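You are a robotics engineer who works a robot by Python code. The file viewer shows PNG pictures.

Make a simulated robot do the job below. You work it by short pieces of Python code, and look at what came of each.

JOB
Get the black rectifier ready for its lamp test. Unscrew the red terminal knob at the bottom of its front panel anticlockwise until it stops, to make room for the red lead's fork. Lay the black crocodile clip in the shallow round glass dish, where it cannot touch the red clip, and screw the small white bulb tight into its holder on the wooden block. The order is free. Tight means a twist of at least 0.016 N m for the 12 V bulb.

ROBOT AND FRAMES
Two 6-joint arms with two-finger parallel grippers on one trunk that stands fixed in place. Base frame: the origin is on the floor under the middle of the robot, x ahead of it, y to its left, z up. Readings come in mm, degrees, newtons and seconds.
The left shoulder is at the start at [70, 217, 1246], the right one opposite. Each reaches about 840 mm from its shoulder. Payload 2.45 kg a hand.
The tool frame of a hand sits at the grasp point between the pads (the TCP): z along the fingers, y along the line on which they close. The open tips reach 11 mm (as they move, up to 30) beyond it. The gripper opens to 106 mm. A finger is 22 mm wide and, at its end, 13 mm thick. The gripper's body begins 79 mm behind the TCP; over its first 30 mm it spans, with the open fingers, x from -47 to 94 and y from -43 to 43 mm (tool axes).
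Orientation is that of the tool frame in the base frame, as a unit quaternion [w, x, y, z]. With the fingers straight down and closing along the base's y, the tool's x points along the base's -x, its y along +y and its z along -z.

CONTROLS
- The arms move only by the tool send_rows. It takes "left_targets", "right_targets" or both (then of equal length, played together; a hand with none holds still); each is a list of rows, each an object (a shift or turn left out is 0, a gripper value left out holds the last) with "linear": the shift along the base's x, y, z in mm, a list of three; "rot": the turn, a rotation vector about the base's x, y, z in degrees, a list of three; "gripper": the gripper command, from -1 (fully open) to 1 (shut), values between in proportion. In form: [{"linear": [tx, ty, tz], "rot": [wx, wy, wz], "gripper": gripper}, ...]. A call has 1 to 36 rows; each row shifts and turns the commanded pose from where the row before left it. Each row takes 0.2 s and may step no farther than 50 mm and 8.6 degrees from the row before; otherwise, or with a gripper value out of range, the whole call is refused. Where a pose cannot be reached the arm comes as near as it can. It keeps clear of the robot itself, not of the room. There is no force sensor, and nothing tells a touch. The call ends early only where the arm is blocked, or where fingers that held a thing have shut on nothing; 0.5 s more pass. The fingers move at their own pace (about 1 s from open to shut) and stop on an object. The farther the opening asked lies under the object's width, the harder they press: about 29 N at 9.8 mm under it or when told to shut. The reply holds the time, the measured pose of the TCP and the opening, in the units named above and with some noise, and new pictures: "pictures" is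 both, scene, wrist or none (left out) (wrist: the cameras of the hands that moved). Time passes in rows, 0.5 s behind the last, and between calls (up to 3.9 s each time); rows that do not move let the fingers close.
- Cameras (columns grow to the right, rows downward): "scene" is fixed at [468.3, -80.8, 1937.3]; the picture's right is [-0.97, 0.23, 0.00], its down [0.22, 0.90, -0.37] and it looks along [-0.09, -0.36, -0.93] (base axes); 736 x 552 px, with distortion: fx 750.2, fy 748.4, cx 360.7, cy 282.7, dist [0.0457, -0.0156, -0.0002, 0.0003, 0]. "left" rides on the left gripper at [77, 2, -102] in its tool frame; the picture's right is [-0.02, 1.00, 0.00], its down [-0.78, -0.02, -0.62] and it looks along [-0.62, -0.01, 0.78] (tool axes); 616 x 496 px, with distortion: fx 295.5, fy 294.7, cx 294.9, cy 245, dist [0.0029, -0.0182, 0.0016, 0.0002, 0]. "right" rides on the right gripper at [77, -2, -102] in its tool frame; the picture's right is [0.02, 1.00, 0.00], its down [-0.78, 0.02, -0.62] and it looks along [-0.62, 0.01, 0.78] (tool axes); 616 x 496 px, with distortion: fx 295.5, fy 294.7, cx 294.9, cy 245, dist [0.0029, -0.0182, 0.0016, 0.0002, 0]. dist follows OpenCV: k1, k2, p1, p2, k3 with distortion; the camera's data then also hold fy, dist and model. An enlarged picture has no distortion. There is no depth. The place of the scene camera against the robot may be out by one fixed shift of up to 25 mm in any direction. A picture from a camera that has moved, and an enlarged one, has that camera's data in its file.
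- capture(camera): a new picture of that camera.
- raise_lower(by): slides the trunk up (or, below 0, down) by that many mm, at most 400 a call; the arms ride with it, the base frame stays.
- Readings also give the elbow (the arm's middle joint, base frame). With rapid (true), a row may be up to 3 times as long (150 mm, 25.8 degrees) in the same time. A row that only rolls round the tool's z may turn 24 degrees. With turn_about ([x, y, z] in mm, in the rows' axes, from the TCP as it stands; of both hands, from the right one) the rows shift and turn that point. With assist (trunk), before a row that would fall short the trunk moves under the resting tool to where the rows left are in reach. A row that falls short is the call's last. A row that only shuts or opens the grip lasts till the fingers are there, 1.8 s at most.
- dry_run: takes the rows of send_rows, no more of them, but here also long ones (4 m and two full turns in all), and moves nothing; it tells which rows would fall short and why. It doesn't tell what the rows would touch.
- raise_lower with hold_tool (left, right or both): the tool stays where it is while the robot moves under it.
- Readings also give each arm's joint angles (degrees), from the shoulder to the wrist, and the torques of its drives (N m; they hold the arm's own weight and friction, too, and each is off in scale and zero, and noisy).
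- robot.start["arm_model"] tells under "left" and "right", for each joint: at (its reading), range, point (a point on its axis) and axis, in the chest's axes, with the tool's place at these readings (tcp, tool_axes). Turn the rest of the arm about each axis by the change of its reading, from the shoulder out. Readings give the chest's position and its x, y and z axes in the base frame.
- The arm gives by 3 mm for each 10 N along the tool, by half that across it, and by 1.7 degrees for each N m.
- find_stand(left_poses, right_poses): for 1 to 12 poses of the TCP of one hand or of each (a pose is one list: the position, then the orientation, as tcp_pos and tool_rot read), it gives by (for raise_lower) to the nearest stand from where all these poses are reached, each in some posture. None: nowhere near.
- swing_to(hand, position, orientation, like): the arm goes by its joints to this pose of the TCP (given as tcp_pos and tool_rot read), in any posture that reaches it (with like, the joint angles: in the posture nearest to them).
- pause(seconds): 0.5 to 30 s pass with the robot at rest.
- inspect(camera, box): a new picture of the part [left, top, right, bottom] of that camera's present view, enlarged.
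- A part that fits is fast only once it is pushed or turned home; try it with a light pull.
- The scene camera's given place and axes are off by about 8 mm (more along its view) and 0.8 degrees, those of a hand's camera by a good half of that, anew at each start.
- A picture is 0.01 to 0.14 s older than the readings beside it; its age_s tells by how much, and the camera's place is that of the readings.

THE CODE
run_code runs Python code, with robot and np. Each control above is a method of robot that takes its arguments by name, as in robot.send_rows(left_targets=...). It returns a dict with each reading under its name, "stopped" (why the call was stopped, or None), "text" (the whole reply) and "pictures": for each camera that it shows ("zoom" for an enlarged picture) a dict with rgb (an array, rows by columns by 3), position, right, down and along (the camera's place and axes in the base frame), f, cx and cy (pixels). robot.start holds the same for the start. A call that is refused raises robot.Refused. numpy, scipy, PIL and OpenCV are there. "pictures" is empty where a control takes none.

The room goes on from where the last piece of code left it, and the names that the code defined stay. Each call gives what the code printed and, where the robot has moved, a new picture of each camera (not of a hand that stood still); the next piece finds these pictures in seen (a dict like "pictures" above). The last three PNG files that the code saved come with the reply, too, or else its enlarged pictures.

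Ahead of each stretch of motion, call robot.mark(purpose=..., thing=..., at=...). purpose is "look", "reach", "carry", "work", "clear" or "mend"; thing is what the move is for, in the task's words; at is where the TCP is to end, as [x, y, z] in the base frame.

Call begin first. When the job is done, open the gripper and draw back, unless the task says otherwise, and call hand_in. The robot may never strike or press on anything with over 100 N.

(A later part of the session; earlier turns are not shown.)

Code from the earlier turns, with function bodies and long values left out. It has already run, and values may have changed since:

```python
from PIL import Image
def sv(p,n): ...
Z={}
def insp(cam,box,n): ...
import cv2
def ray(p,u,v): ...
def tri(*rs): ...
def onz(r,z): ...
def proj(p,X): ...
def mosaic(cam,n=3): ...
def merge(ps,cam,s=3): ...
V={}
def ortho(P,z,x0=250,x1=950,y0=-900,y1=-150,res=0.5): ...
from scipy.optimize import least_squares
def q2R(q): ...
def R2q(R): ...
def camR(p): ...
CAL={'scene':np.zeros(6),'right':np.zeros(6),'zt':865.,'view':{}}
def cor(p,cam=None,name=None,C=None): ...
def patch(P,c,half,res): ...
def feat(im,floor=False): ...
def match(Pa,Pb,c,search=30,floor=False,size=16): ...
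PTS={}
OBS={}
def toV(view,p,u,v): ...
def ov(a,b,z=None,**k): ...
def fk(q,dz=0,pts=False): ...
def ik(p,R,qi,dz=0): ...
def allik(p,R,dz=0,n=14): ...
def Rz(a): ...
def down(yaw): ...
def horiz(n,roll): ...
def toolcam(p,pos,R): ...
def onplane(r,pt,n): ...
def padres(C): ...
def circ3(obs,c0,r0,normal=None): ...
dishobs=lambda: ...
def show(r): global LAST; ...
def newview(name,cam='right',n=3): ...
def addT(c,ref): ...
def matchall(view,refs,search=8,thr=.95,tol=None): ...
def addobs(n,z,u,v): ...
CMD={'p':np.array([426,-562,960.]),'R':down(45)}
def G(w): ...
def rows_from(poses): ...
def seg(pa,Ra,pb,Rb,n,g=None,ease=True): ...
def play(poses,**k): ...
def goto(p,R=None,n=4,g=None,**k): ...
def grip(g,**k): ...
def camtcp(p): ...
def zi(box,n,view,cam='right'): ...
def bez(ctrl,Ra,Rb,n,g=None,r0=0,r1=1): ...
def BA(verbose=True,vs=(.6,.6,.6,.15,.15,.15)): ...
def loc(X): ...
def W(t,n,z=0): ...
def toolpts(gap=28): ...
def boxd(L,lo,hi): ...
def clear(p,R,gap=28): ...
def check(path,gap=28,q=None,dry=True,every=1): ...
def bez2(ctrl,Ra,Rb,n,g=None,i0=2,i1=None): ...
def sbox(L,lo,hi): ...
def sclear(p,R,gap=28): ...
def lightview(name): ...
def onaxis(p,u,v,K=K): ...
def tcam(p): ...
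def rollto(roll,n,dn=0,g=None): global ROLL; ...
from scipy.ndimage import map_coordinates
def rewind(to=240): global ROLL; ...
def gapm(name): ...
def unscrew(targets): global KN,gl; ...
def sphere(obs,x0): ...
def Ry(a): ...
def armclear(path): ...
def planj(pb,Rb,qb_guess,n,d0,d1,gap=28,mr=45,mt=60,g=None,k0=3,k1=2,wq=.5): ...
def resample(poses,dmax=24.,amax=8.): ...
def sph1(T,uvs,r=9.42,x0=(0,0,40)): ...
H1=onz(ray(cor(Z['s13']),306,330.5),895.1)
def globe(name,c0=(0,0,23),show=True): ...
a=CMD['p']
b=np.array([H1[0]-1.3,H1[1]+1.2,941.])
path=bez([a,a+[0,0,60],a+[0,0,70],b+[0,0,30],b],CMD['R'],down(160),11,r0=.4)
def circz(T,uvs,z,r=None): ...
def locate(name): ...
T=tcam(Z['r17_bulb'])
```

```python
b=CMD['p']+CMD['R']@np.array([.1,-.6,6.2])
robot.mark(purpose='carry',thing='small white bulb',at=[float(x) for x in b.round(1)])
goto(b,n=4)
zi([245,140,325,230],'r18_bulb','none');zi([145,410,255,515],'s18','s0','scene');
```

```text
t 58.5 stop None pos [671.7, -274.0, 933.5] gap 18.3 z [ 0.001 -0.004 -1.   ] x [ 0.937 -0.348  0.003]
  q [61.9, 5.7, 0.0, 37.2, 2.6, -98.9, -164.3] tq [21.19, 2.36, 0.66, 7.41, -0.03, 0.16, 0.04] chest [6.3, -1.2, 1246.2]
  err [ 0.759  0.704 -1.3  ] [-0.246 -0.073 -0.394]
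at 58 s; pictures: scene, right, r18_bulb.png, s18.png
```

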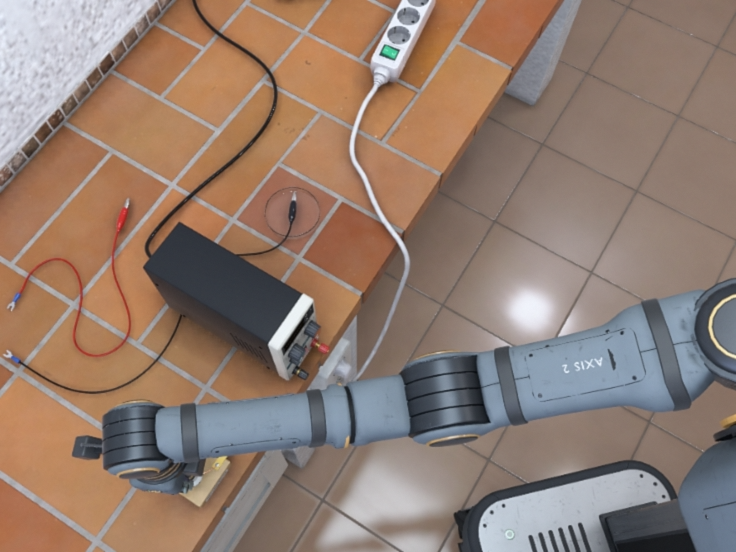

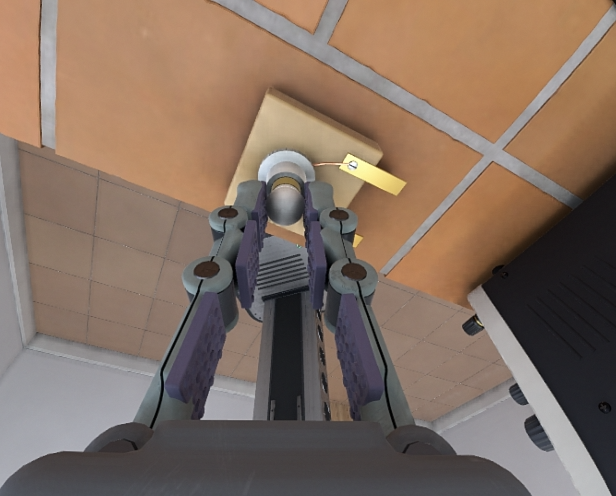

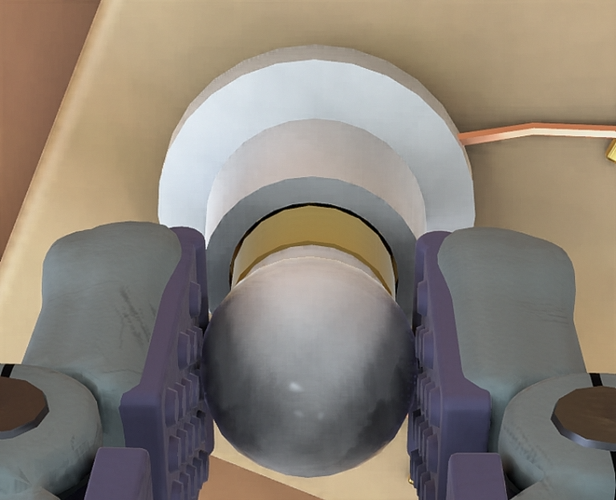

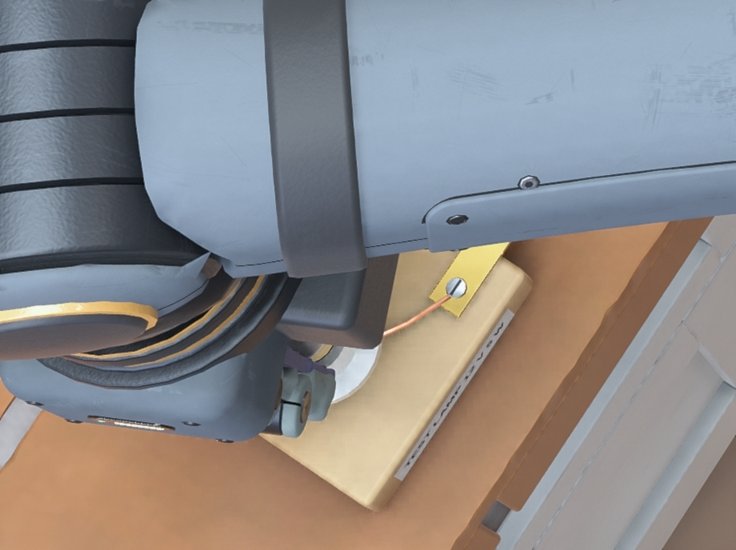

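```python
def flange(name,z0=52.):
    """height of the holder's flange (tool z) and its y, taking it as lying on the bulb's axis"""
    T=tcam(Z[name]);im=cv2.GaussianBlur(T['rgb'].astype(np.float32),(0,0),1.0);b=im[...,2]
    ang=np.radians(np.arange(-60,61,5));best=None
    for z in np.arange(z0-9,z0+9,.1):
        for y in(-.4,-.2,0,.2,.4):
            sc=0
            uvs=[]
            for r in(15.7,16.1):
                X=np.stack([-.35+r*np.cos(ang),y+r*np.sin(ang),np.full_like(ang,z)],1)-T['position']
                c=X@T['along'];uvs.append(map_coordinates(b,[T['cy']+T['f']*(X@T['down'])/c,T['cx']+T['f']*(X@T['right'])/c],order=1))
            sc=(uvs[0]-uvs[1]).mean()
            if best is None or sc>best[0]:best=(sc,z,y)
    print(name,'flange z %.1f y %.1f score %.0f -> cap depth %.1f'%(best[1],best[2],best[0],40.2-(best[1]-13.4)));return best[1]
flange('r17_bulb',57);flange('r18_bulb')
b=CMD['p']+[0,0,-2.5]
robot.mark(purpose='work',thing='small white bulb',at=[float(x) for x in b.round(1)])
goto(b,n=2)
zi([245,140,325,230],'r19_bulb','none');zi([145,410,255,515],'s19','s0','scene');flange('r19_bulb');
```

```text
r17_bulb flange z 59.1 y -0.4 score 49 -> cap depth -5.5
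r18_bulb flange z 54.0 y 0.0 score 63 -> cap depth -0.4
t 59.0 stop None pos [671.8, -274.1, 933.4] gap 18.3 z [ 0.002 -0.002 -1.   ] x [ 0.937 -0.348  0.002]
  q [62.1, 5.8, 0.0, 36.6, 2.6, -98.6, -164.3] tq [20.17, 1.15, 0.75, 6.87, -0.04, 0.46, 0.08] chest [5.5, -0.2, 1245.8]
  err [0.859 0.604 1.1  ] [-0.133 -0.093 -0.394]
r19_bulb flange z 54.0 y 0.0 score 66 -> cap depth -0.4
at 59 s; pictures: scene, r19_bulb.png, s19.png
```

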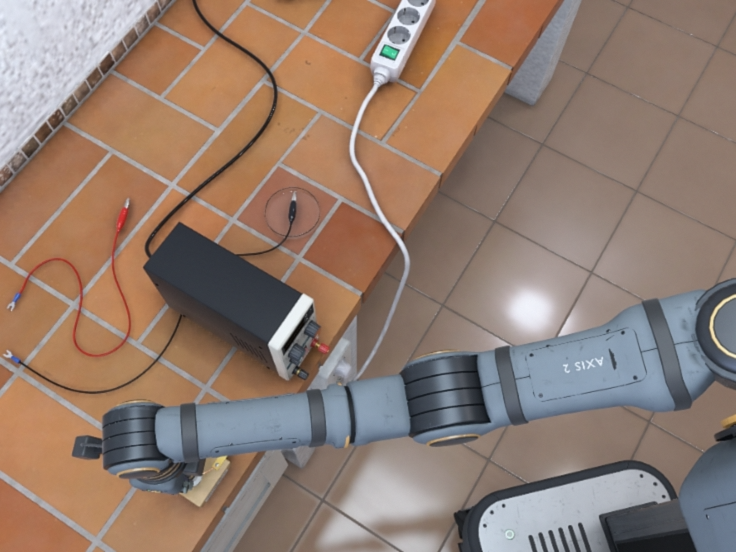

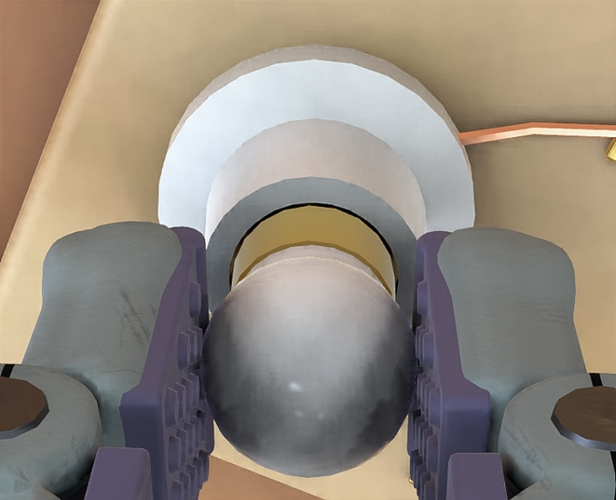

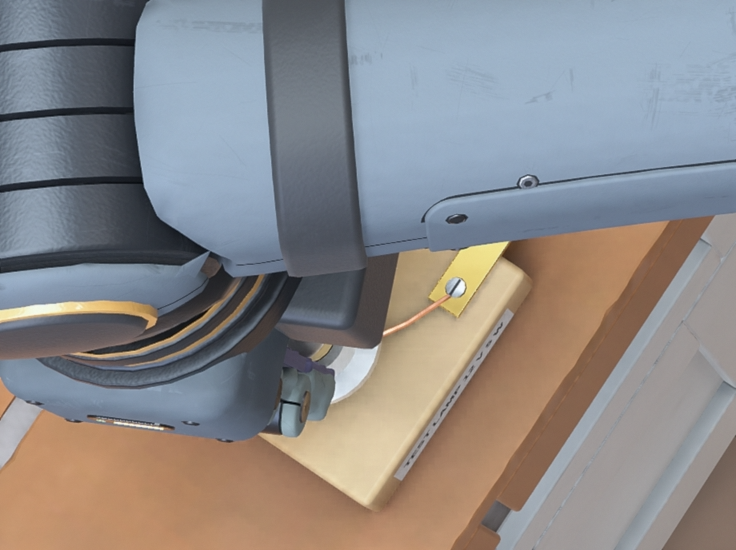

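```python
YAW=160
def turn(d,dz=0,n=None,g=None):
    global YAW
    n=n or int(np.ceil(abs(d)/20));a=CMD['p']
    r=play([(a+[0,0,-dz*i/n],down(YAW-d*i/n),g) for i in range(1,n+1)]);YAW-=d;return r
BN=19
def look():
    global BN
    BN+=1
    zi([245,140,325,230],'r%d_bulb'%BN,'none');zi([145,410,255,515],'s%d'%BN,'s0','scene');return flange('r%d_bulb'%BN)
turn(90,dz=0,n=5);look();
```

```text
t 60.6 stop None pos [674.0, -274.3, 934.0] gap 18.3 z [-0.003  0.    -1.   ] x [-0.344 -0.939  0.   ]
  q [62.7, 5.8, 0.0, 35.5, 2.7, -98.1, -74.7] tq [18.93, 2.75, 0.73, 6.66, -0.18, -0.09, 0.13] chest [5.7, 0.1, 1245.7]
  err [3.059 0.404 1.7  ] [ 0.028  0.16  -0.11 ]
r20_bulb flange z 53.6 y 0.0 score 72 -> cap depth -0.0
at 61 s; pictures: scene, right, r20_bulb.png, s20.png
```

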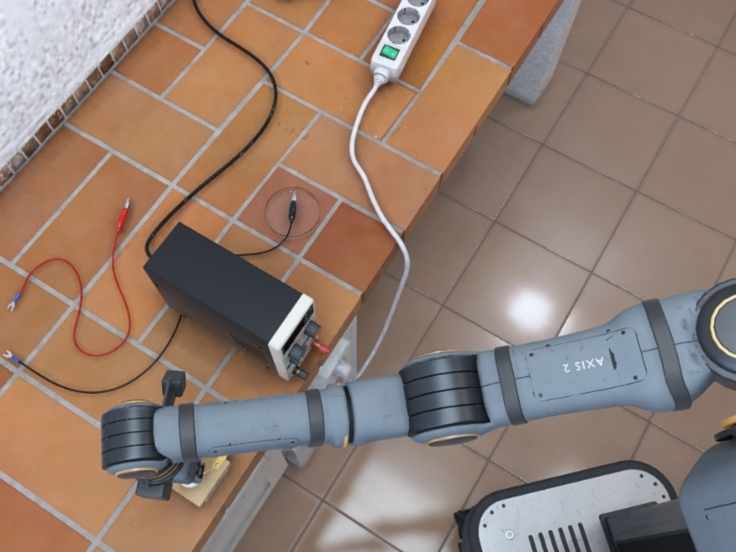

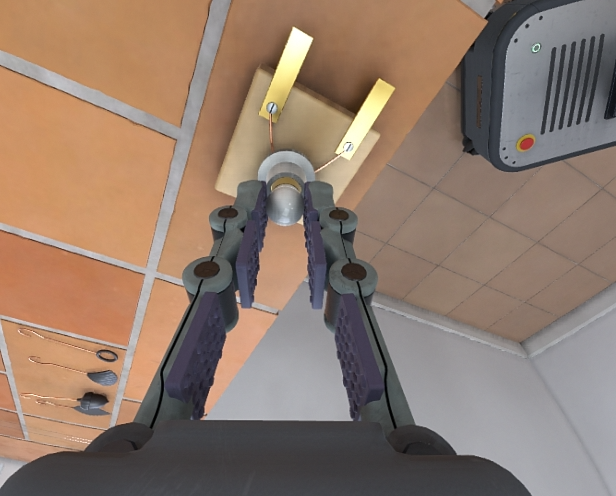

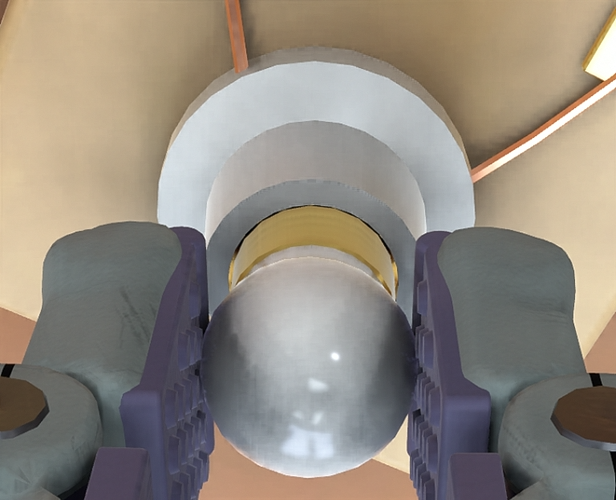

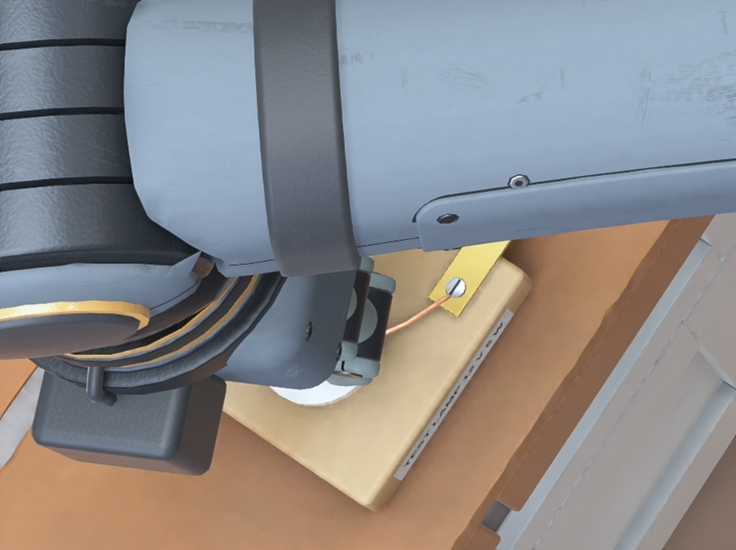

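```python
def blockpose(name,ref='s19'):
    """turn and shift of the block against the reference, from its label side in the scene zoom"""
    def o(n): return cv2.cvtColor(ortho(cor(Z[n]),878.5,600,700,-310,-220,res=.25),cv2.COLOR_RGB2GRAY).astype(np.float32)
    A,B=o(ref),o(name);S=cor(Z[ref])
    poly=np.array([onz(ray(S,*uv),878.5) for uv in((438,268),(500,258),(536,276),(380,514),(335,486),(415,380))])
    m=np.zeros(A.shape,np.uint8);cv2.fillPoly(m,[np.stack([(poly[:,0]-600)*4,(-220-poly[:,1])*4],1).astype(np.int32)],1)
    M=np.eye(2,3,dtype=np.float32)
    try: cc,M=cv2.findTransformECC(B,A,M,cv2.MOTION_EUCLIDEAN,(3,200,1e-6),m,9)
    except Exception as e: print('no match');return 99
    a=np.degrees(np.arctan2(M[1,0],M[0,0]));print(name,'block turned %.2f (cc %.3f)'%(a,cc));return a
blockpose('s20')
for k in range(2):
    r=turn(120,n=6);look()
    if abs(blockpose('s%d'%BN))>1.5 or r['stopped']: break
```

```text
s20 block turned -0.10 (cc 0.993)
t 62.4 stop None pos [671.8, -275.7, 933.0] gap 18.3 z [-0.002 -0.004 -1.   ] x [-0.641  0.768 -0.002]
  q [62.7, 5.8, 0.0, 35.2, 2.6, -98.0, 45.5] tq [19.88, 1.52, 0.59, 6.57, 0.14, 0.38, 0.13] chest [5.2, -0.2, 1245.7]
  err [ 0.859 -0.996  0.7  ] [-0.208  0.097 -0.158]
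r21_bulb flange z 52.8 y 0.0 score 79 -> cap depth 0.8
s21 block turned -7.25 (cc 0.425)
at 62 s; pictures: scene, right, r21_bulb.png, s21.png
```

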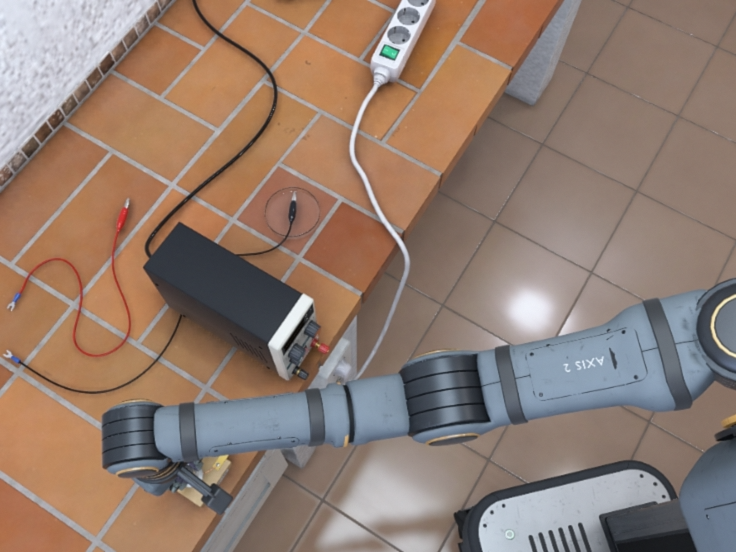

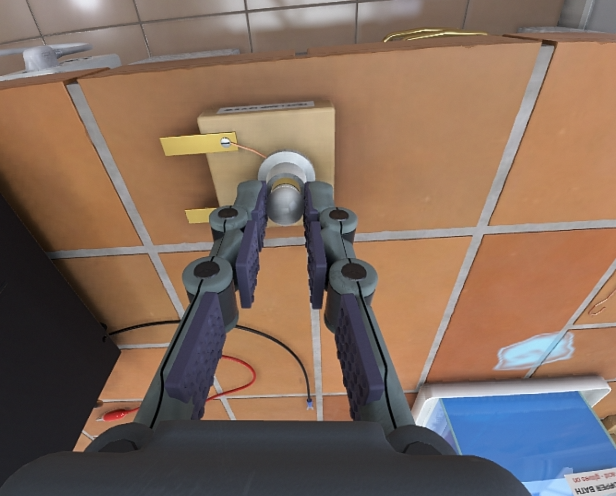

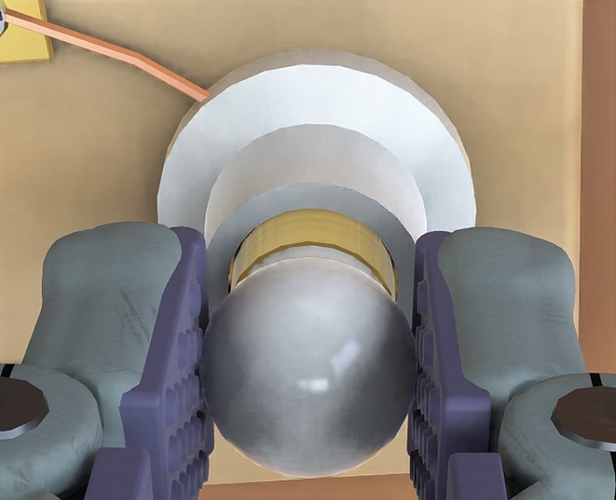

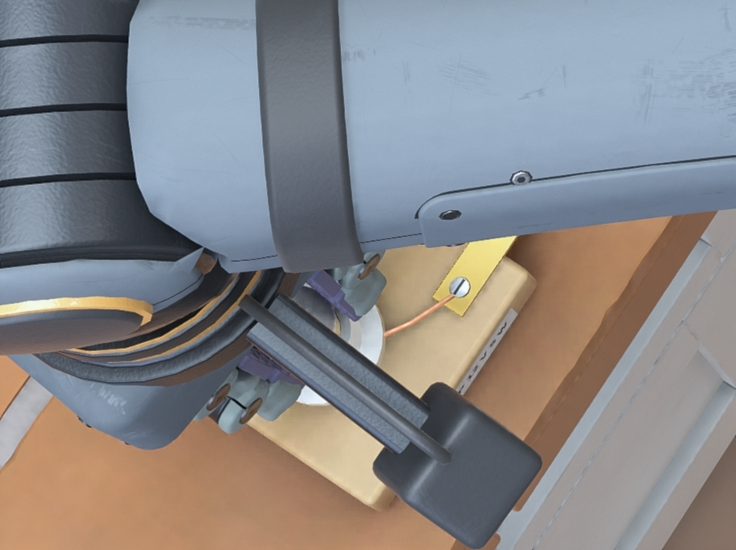

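```python
r=turn(120,dz=.2,n=6);look();blockpose('s%d'%BN);
```

```text
t 64.2 stop None pos [672.0, -273.6, 933.0] gap 18.3 z [ 0.004  0.    -1.   ] x [0.985 0.173 0.004]
  q [61.6, 5.7, 0.0, 37.4, 2.8, -98.7, 165.5] tq [19.99, 2.13, 0.63, 7.7, -0.07, 0.23, 0.13] chest [6.0, -0.3, 1245.7]
  err [1.059 1.104 0.9  ] [ 0.02  -0.228 -0.016]
r22_bulb flange z 52.1 y 0.0 score 64 -> cap depth 1.5
s22 block turned -0.33 (cc 0.992)
at 64 s; pictures: scene, right, r22_bulb.png, s22.png
```

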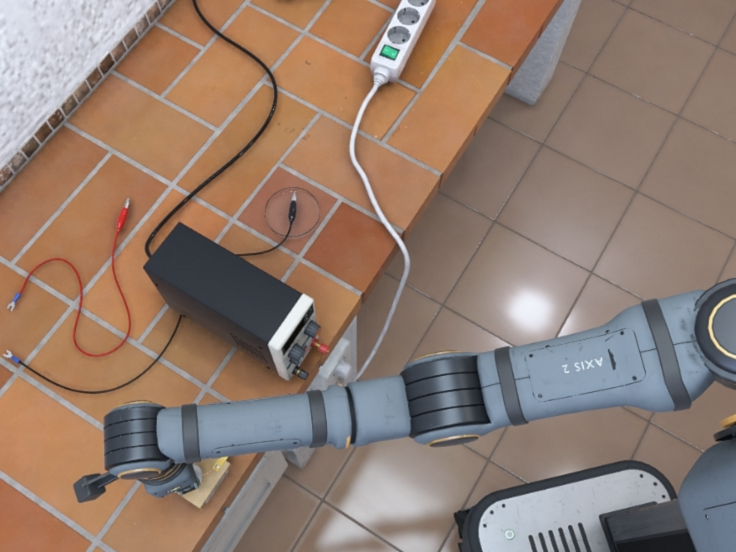

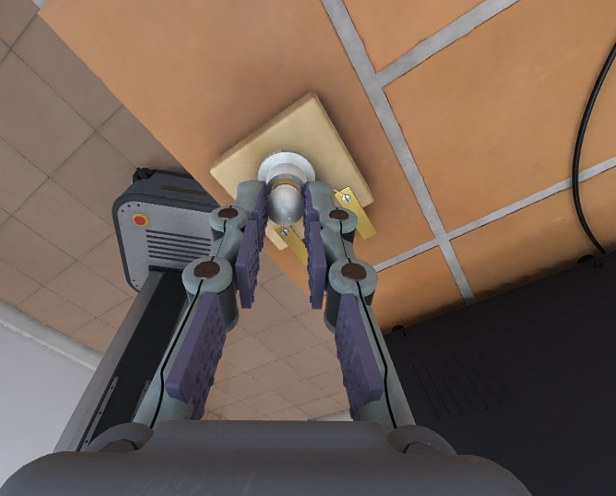

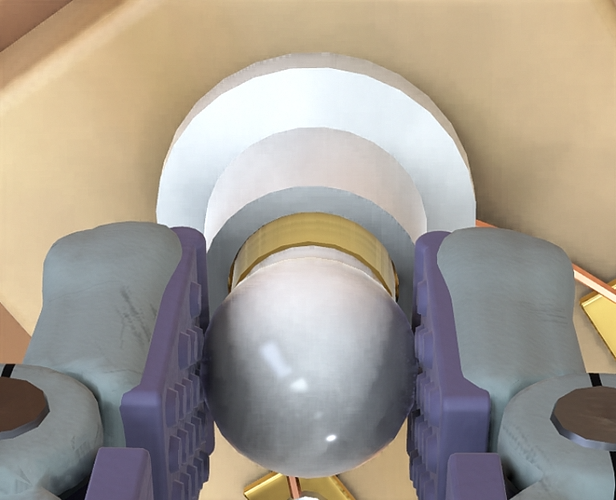

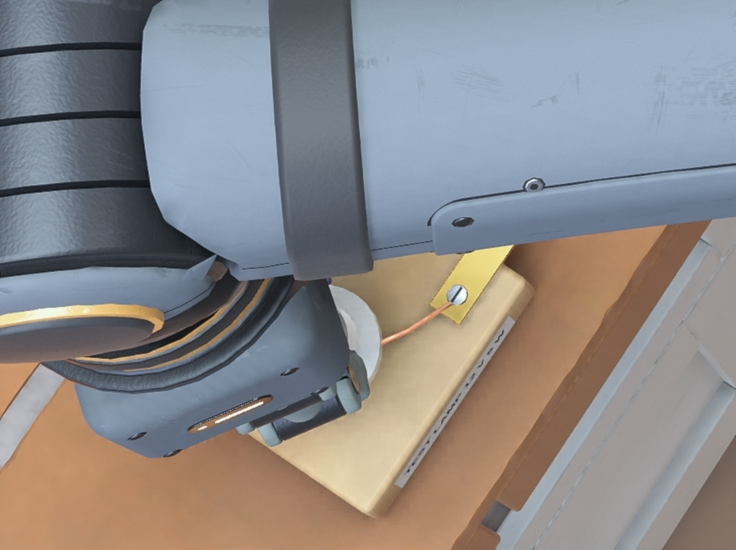

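```python
def blockang(save=False):
    p=robot.inspect(camera='right',box=[150,20,420,240])['pictures']['zoom'];p.update(cam='right',view='none')
    if save: sv(p,'blk.png')
    P=cor(p);c,R=camtcp(p)
    im=patch(P,[c[0],c[1],878.6],280,.25).astype(np.float32);im=cv2.GaussianBlur(im,(0,0),2.)
    g=np.arange(-280,281)*.25;X,Y=np.meshgrid(g,g);tx=X*R[0,0]+Y*R[1,0];rr=np.hypot(X,Y)
    bt=(X+Y)/2**.5;bn=(Y-X)/2**.5
    m=(rr>19)&(tx>3)&(bt>-66)&(bt<31)&(np.abs(bn)<42)&cv2.erode((im.sum(2)>5).astype(np.uint8),np.ones((25,25))).astype(bool)
    gx=cv2.Scharr(im[...,1],cv2.CV_32F,1,0);gy=cv2.Scharr(im[...,1],cv2.CV_32F,0,1)
    a=(np.degrees(np.arctan2(gy,gx))[m])%90-45;w=np.hypot(gx,gy)[m]
    cand=np.arange(-44,44,.1);h,_=np.histogram(a,bins=np.arange(-44.05,44,.1),weights=w)
    from scipy.ndimage import gaussian_filter1d
    v=cand[gaussian_filter1d(h,15).argmax()];print('block heading against the counter %.1f'%v);return v
blockang()
robot.mark(purpose='work',thing='small white bulb',at=[float(x) for x in CMD['p'].round(1)])
a=CMD['p'];n=14
play([(a,CMD['R'],G(27))]+[(a,down(YAW+330*i/n),None) for i in range(1,n+1)]);YAW+=330
look();globe('r%d_bulb'%BN,(0,0,23));
```

```text
block heading against the counter -0.7
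t 68.3 stop None pos [672.1, -275.6, 931.6] gap 27.0 z [-0.002  0.    -1.   ] x [ 0.939 -0.344 -0.002]
  q [62.3, 5.8, 0.0, 36.0, 2.7, -98.2, -164.5] tq [21.13, 1.42, 0.73, 7.6, -0.16, 0.18, 0.07] chest [6.0, -0.3, 1245.7]
  err [ 1.159 -0.896 -0.5  ] [ 0.02   0.113 -0.149]
r23_bulb flange z 50.1 y -0.4 score 20 -> cap depth 3.5
r23_bulb globe [-1.313 -1.382 23.293] on z [-1.135 -1.373 23.   ]
at 68 s; pictures: scene, right, r23_bulb.png, s23.png
```

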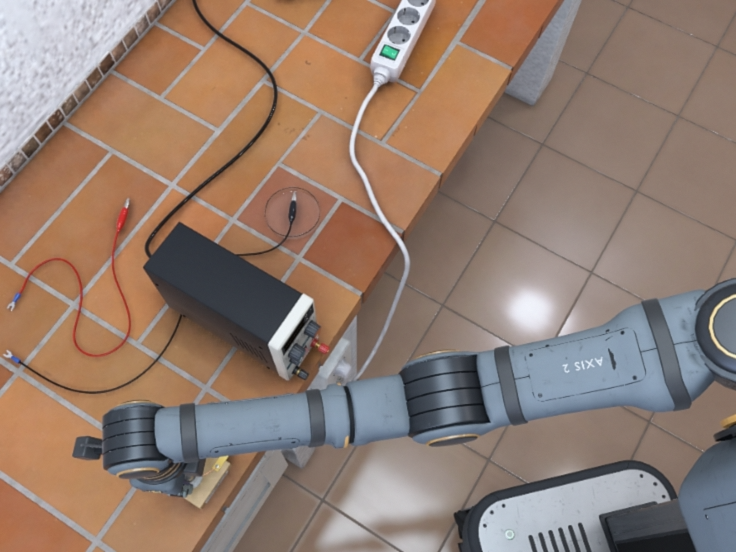

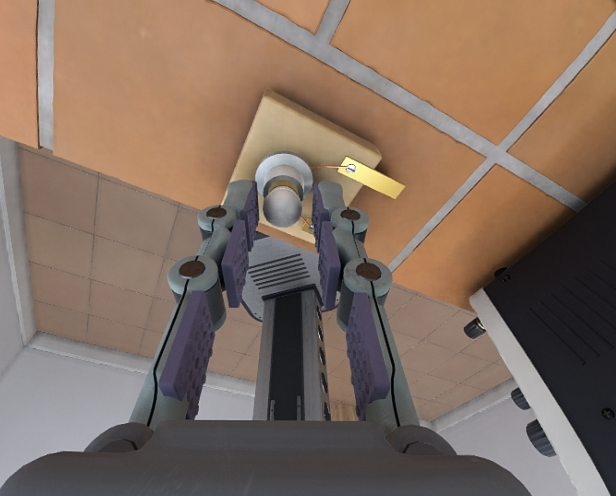

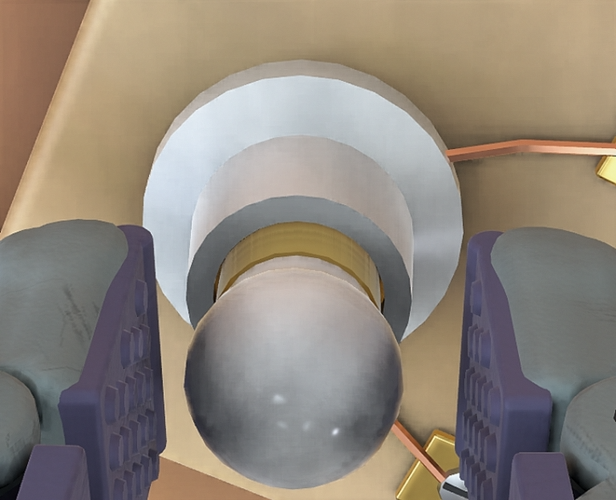

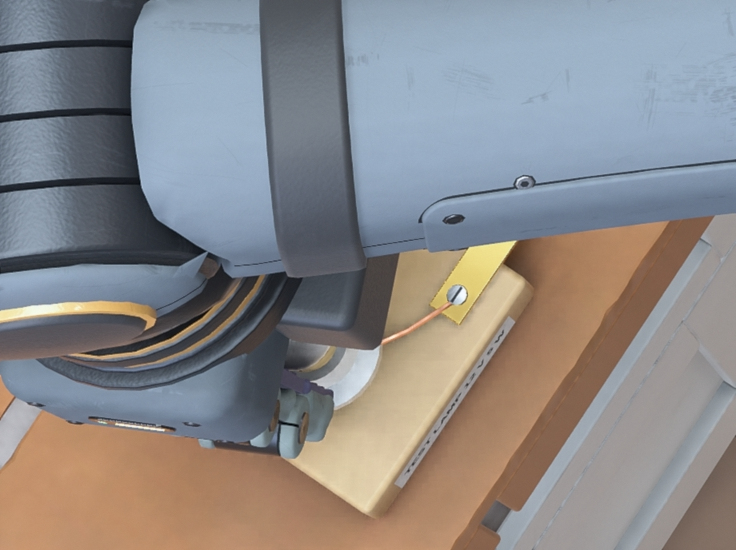

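```python
b=CMD['p']+CMD['R']@np.array([-.9,-1.3,0])
r=play([(b,CMD['R'],G(16)),(b,CMD['R'],None)])
z0=look()
if r['right_finger_gap']>17 and r['right_finger_gap']<19:
    turn(170,dz=1.5,n=9);look();blockang(True)
    Image.fromarray(np.hstack([Z['r%d_bulb'%(BN-1)]['rgb'],Z['r%d_bulb'%BN]['rgb']])).save('two.png')
```

```text
t 69.1 stop None pos [670.5, -273.0, 932.6] gap 18.4 z [-0.004  0.001 -1.   ] x [ 0.939 -0.344 -0.004]
  q [61.9, 5.6, 0.0, 36.9, 2.7, -98.8, -164.4] tq [19.48, 1.42, 0.77, 7.42, -0.03, -0.09, 0.11] chest [5.1, -0.0, 1246.3]
  err [-0.04   0.175  0.5  ] [ 0.04   0.226 -0.149]
r24_bulb flange z 53.7 y 0.0 score 63 -> cap depth -0.1
t 71.5 stop None pos [671.6, -274.4, 933.5] gap 18.4 z [-0.002  0.    -1.   ] x [-0.984  0.179  0.002]
  q [61.8, 5.8, 0.0, 36.8, 2.8, -98.5, 5.7] tq [17.68, 1.45, 0.78, 6.31, 0.07, -0.06, 0.24] chest [5.4, -0.2, 1246.5]
  err [ 1.06  -1.225  2.9  ] [ 0.01   0.114 -0.327]
r25_bulb flange z 53.2 y 0.0 score 78 -> cap depth 0.4
block heading against the counter -44.0
at 72 s; pictures: scene, right, s25.png, blk.png, two.png
```

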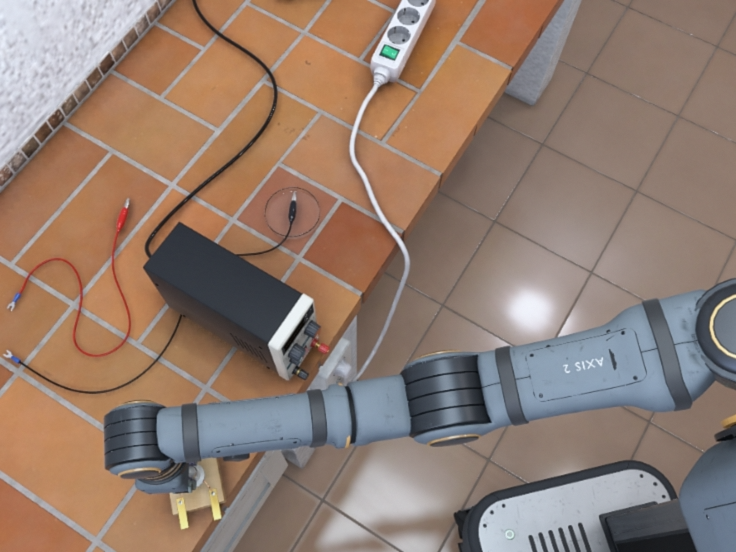

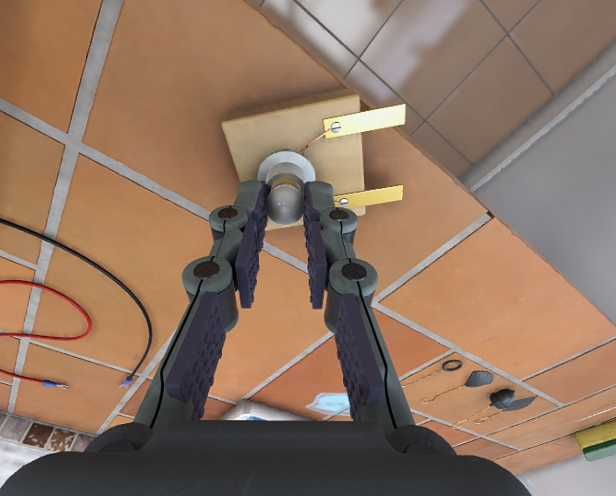

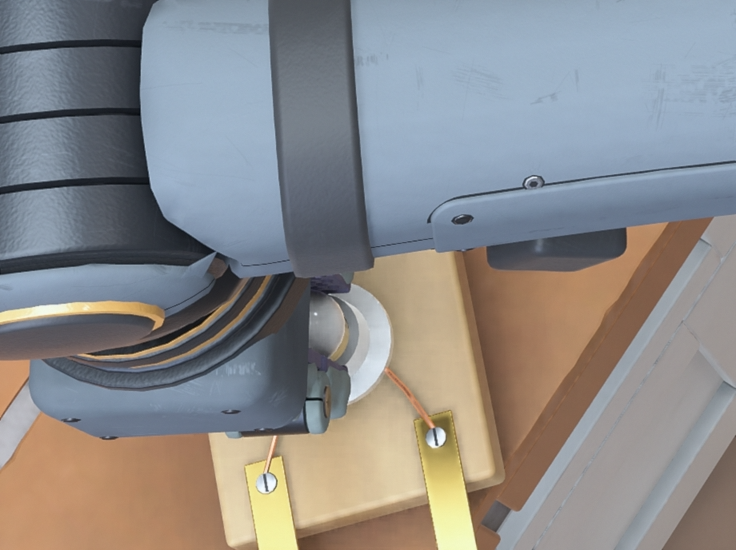

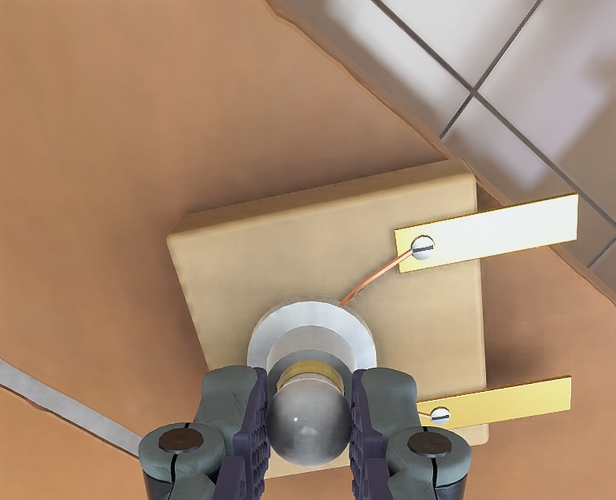

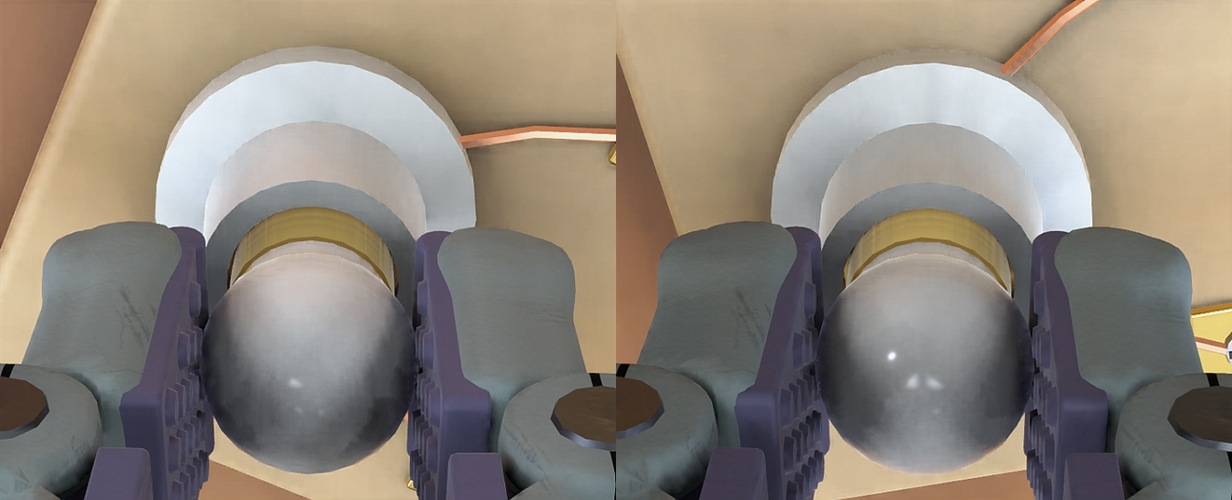

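```python
S=cor(Z['s25']);A_=onz(ray(S,435,437),879.2);B_=onz(ray(S,266,482),879.2)
back=135.08-np.degrees(np.arctan2(*(B_-A_)[1::-1]));print(A_,B_,'turn back',back)
zseat=CMD['p'][2]
b=CMD['p']+[0,0,9.]
robot.mark(purpose='mend',thing='wooden block with the bulb',at=[float(x) for x in b.round(1)])
goto(b,n=3);look();blockang(True);
```

```text
[ 646.524 -245.332  879.2  ] [ 690.224 -244.11   879.2  ] turn back 133.47829924131537
t 72.8 stop None pos [672.5, -274.9, 939.0] gap 18.4 z [-0.002 -0.002 -1.   ] x [-0.984  0.177  0.002]
  q [62.1, 5.8, 0.0, 37.6, 2.8, -99.6, 5.6] tq [21.18, 1.43, 0.72, 7.82, -0.02, 0.05, 0.13] chest [6.2, -0.9, 1246.9]
  err [ 1.96  -1.725 -0.6  ] [-0.104  0.124 -0.212]
r26_bulb flange z 53.1 y 0.0 score 80 -> cap depth 0.5
block heading against the counter -44.0
at 73 s; pictures: scene, right, r26_bulb.png, s26.png, blk.png
```

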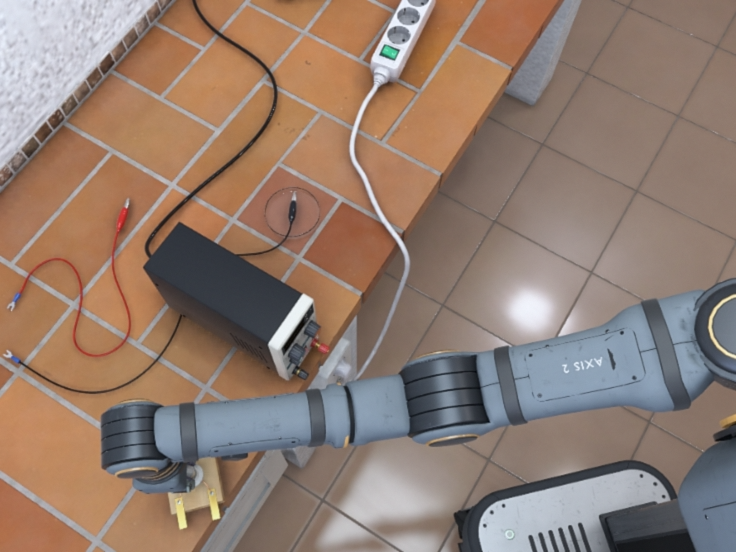

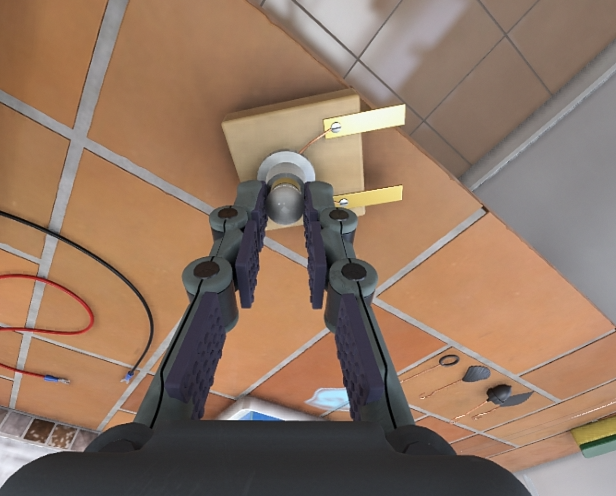

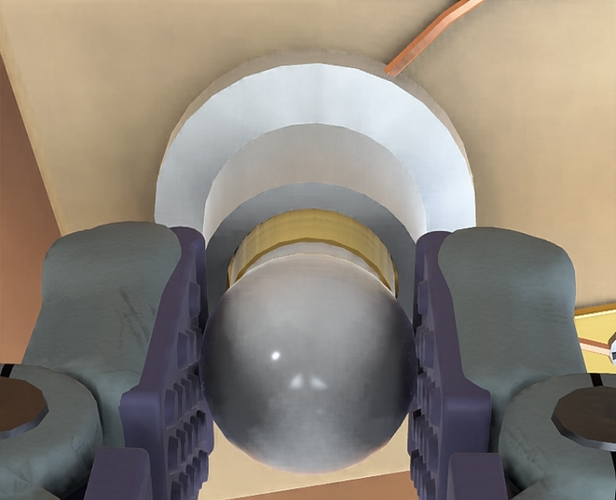

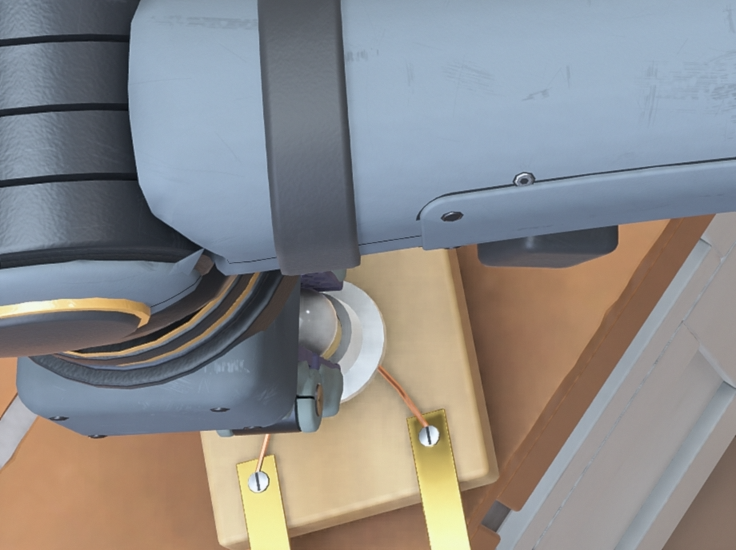

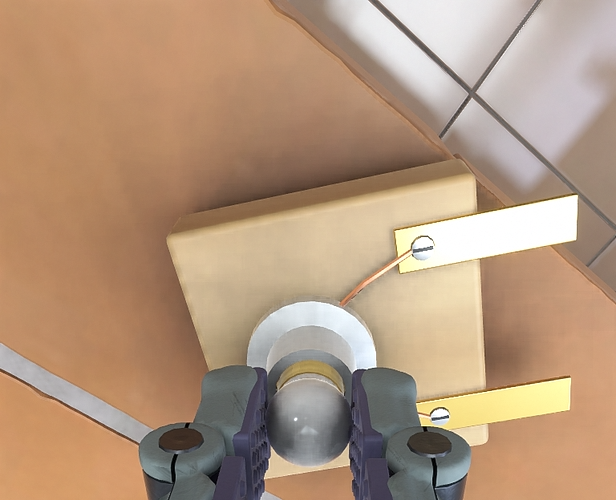

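```python
a=CMD['p'];b=np.array([670.3,-289.,a[2]]);n=17
robot.mark(purpose='mend',thing='wooden block with the bulb',at=[670.3,-289.,float(round(zseat+2.8,1))])
path=[(a+(b-a)*i/n,down(YAW+back*i/n),None) for i in range(1,n+1)]
t=robot.dry_run(right_targets=rows_from(path+[(b-[0,0,7],path[-1][1],None)]))['text'];print(t)
if t.startswith('every'):
    play(path);YAW+=back;look();blockang(True)
```

```text
every row is in reach
t 76.9 stop None pos [671.8, -287.9, 939.6] gap 18.4 z [-0.    -0.004 -1.   ] x [ 0.546 -0.837  0.004]
  q [62.4, 7.1, 0.0, 37.0, 3.1, -99.2, -128.9] tq [21.11, 2.21, 0.6, 8.05, -0.07, 0.09, 0.06] chest [6.1, -0.9, 1246.9]
  err [1.5 1.1 0. ] [-0.256  0.008 -0.352]
r27_bulb flange z 53.1 y 0.0 score 61 -> cap depth 0.5
block heading against the counter -0.3
at 77 s; pictures: scene, right, r27_bulb.png, s27.png, blk.png
```

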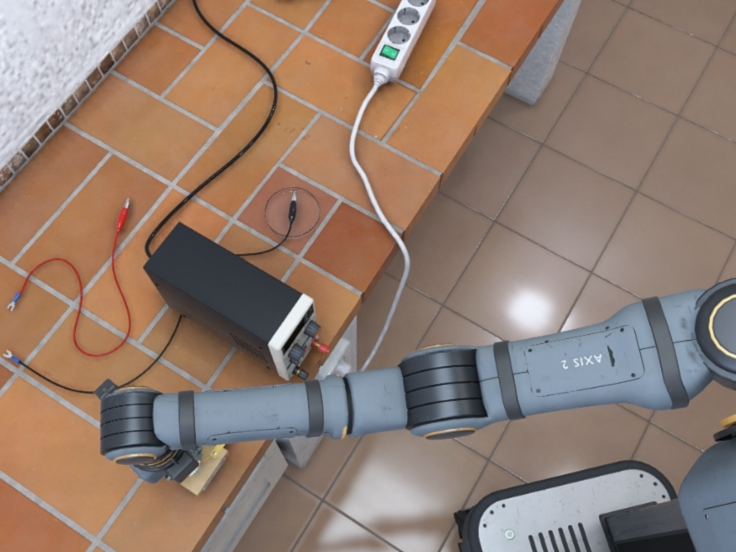

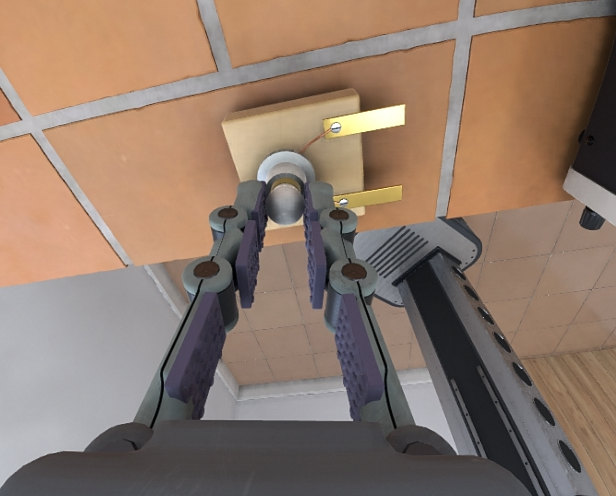

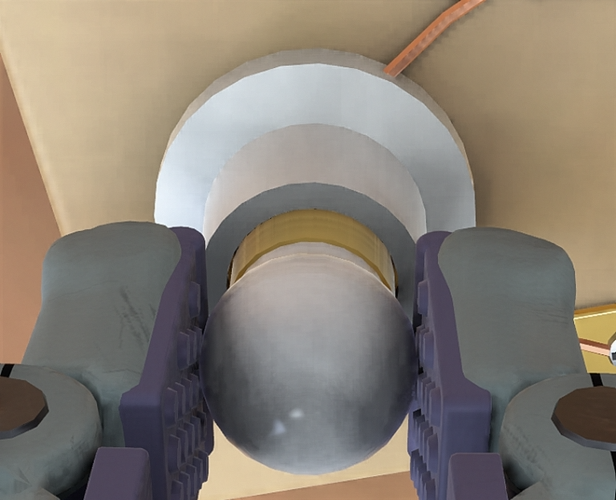

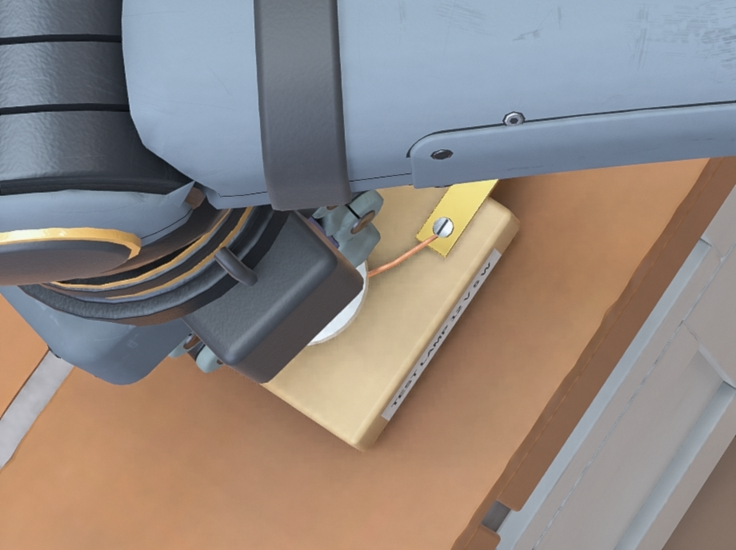

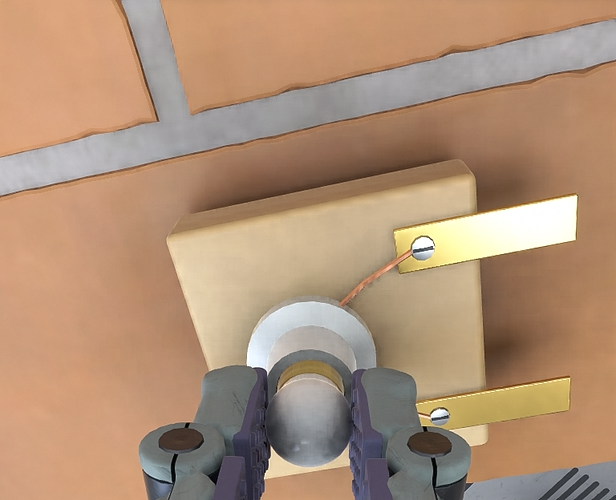

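```python
b=CMD['p']-[0,0,6.6]
robot.mark(purpose='mend',thing='wooden block with the bulb',at=[float(x) for x in b.round(1)])
r=goto(b,n=4);look()
if not r['stopped'] and r['right_tcp_pos'][2]<934.8:
    e=np.array([600.,-215,1005])
    robot.mark(purpose='clear',thing='small white bulb',at=[float(x) for x in e])
    a=CMD['p']
    path=bez([a,a+[0,0,45],a+[-10,10,70],e],CMD['R'],Ry(-14)@CMD['R'],9,r0=.2)
    path=[(a,CMD['R'],G(34))]+[(p,R,-1 if i>=1 else None) for i,(p,R,_) in enumerate(path)]
    check(path,gap=60,dry=False,every=3)
    t=robot.dry_run(right_targets=rows_from(path))['text'];print(t)
    if t.startswith('every'): play(path)
zi([145,410,255,515],'f_bulb','s0','scene');zi([250,175,350,260],'f_dish','s0','scene');zi([305,335,335,358],'f_gap','s0','scene');gapm('f_gap')
```

```text
t 77.9 stop None pos [670.9, -289.6, 933.3] gap 18.4 z [ 0.003 -0.004 -1.   ] x [ 0.546 -0.837  0.004]
  q [62.0, 7.1, 0.0, 36.5, 3.2, -98.3, -128.8] tq [21.29, 1.81, 0.67, 7.53, -0.1, 0.19, 0.08] chest [6.0, -0.9, 1246.9]
  err [ 0.6 -0.6  0.3] [-0.21  -0.148 -0.352]
r28_bulb flange z 53.1 y 0.0 score 58 -> cap depth 0.5
0 [233.5 -69.9  50.3] [  64.    7.   31.    3.  -96. -129.] 0.0 [111.2, 45.7] 0 0.0
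3 [233.5 -64.6  84.9] [  61.    7.   43.    4. -103. -129.] 0.0 [110.6, 79.1] 13 1.7
6 [234.4 -28.1 114.5] [  49.    6.   70.    4. -111. -125.] 0.0 [108.9, 103.7] 19 2.4
9 [236.1  32.1 122.3] [  39.   -0.   90.   -0. -115. -123.] 1.3 [123.8, 115.5] 18 1.3
every row is in reach
t 81.3 stop None pos [604.4, -221.4, 1002.3] gap 106.0 z [ 0.235  0.001 -0.972] x [ 0.529 -0.839  0.127]
  q [39.4, 0.9, 0.0, 89.9, 1.0, -115.6, -123.0] tq [17.31, 1.58, 0.59, 6.4, -0.11, 0.46, 0.08] chest [4.9, 0.1, 1245.2]
  err [ 4.4 -6.4 -2.7] [ 0.167  0.384 -0.458]
f_gap brass from [-18.87 -12.89] len 5.98
at 81 s; pictures: scene, right, f_bulb.png, f_dish.png, f_gap.png
```

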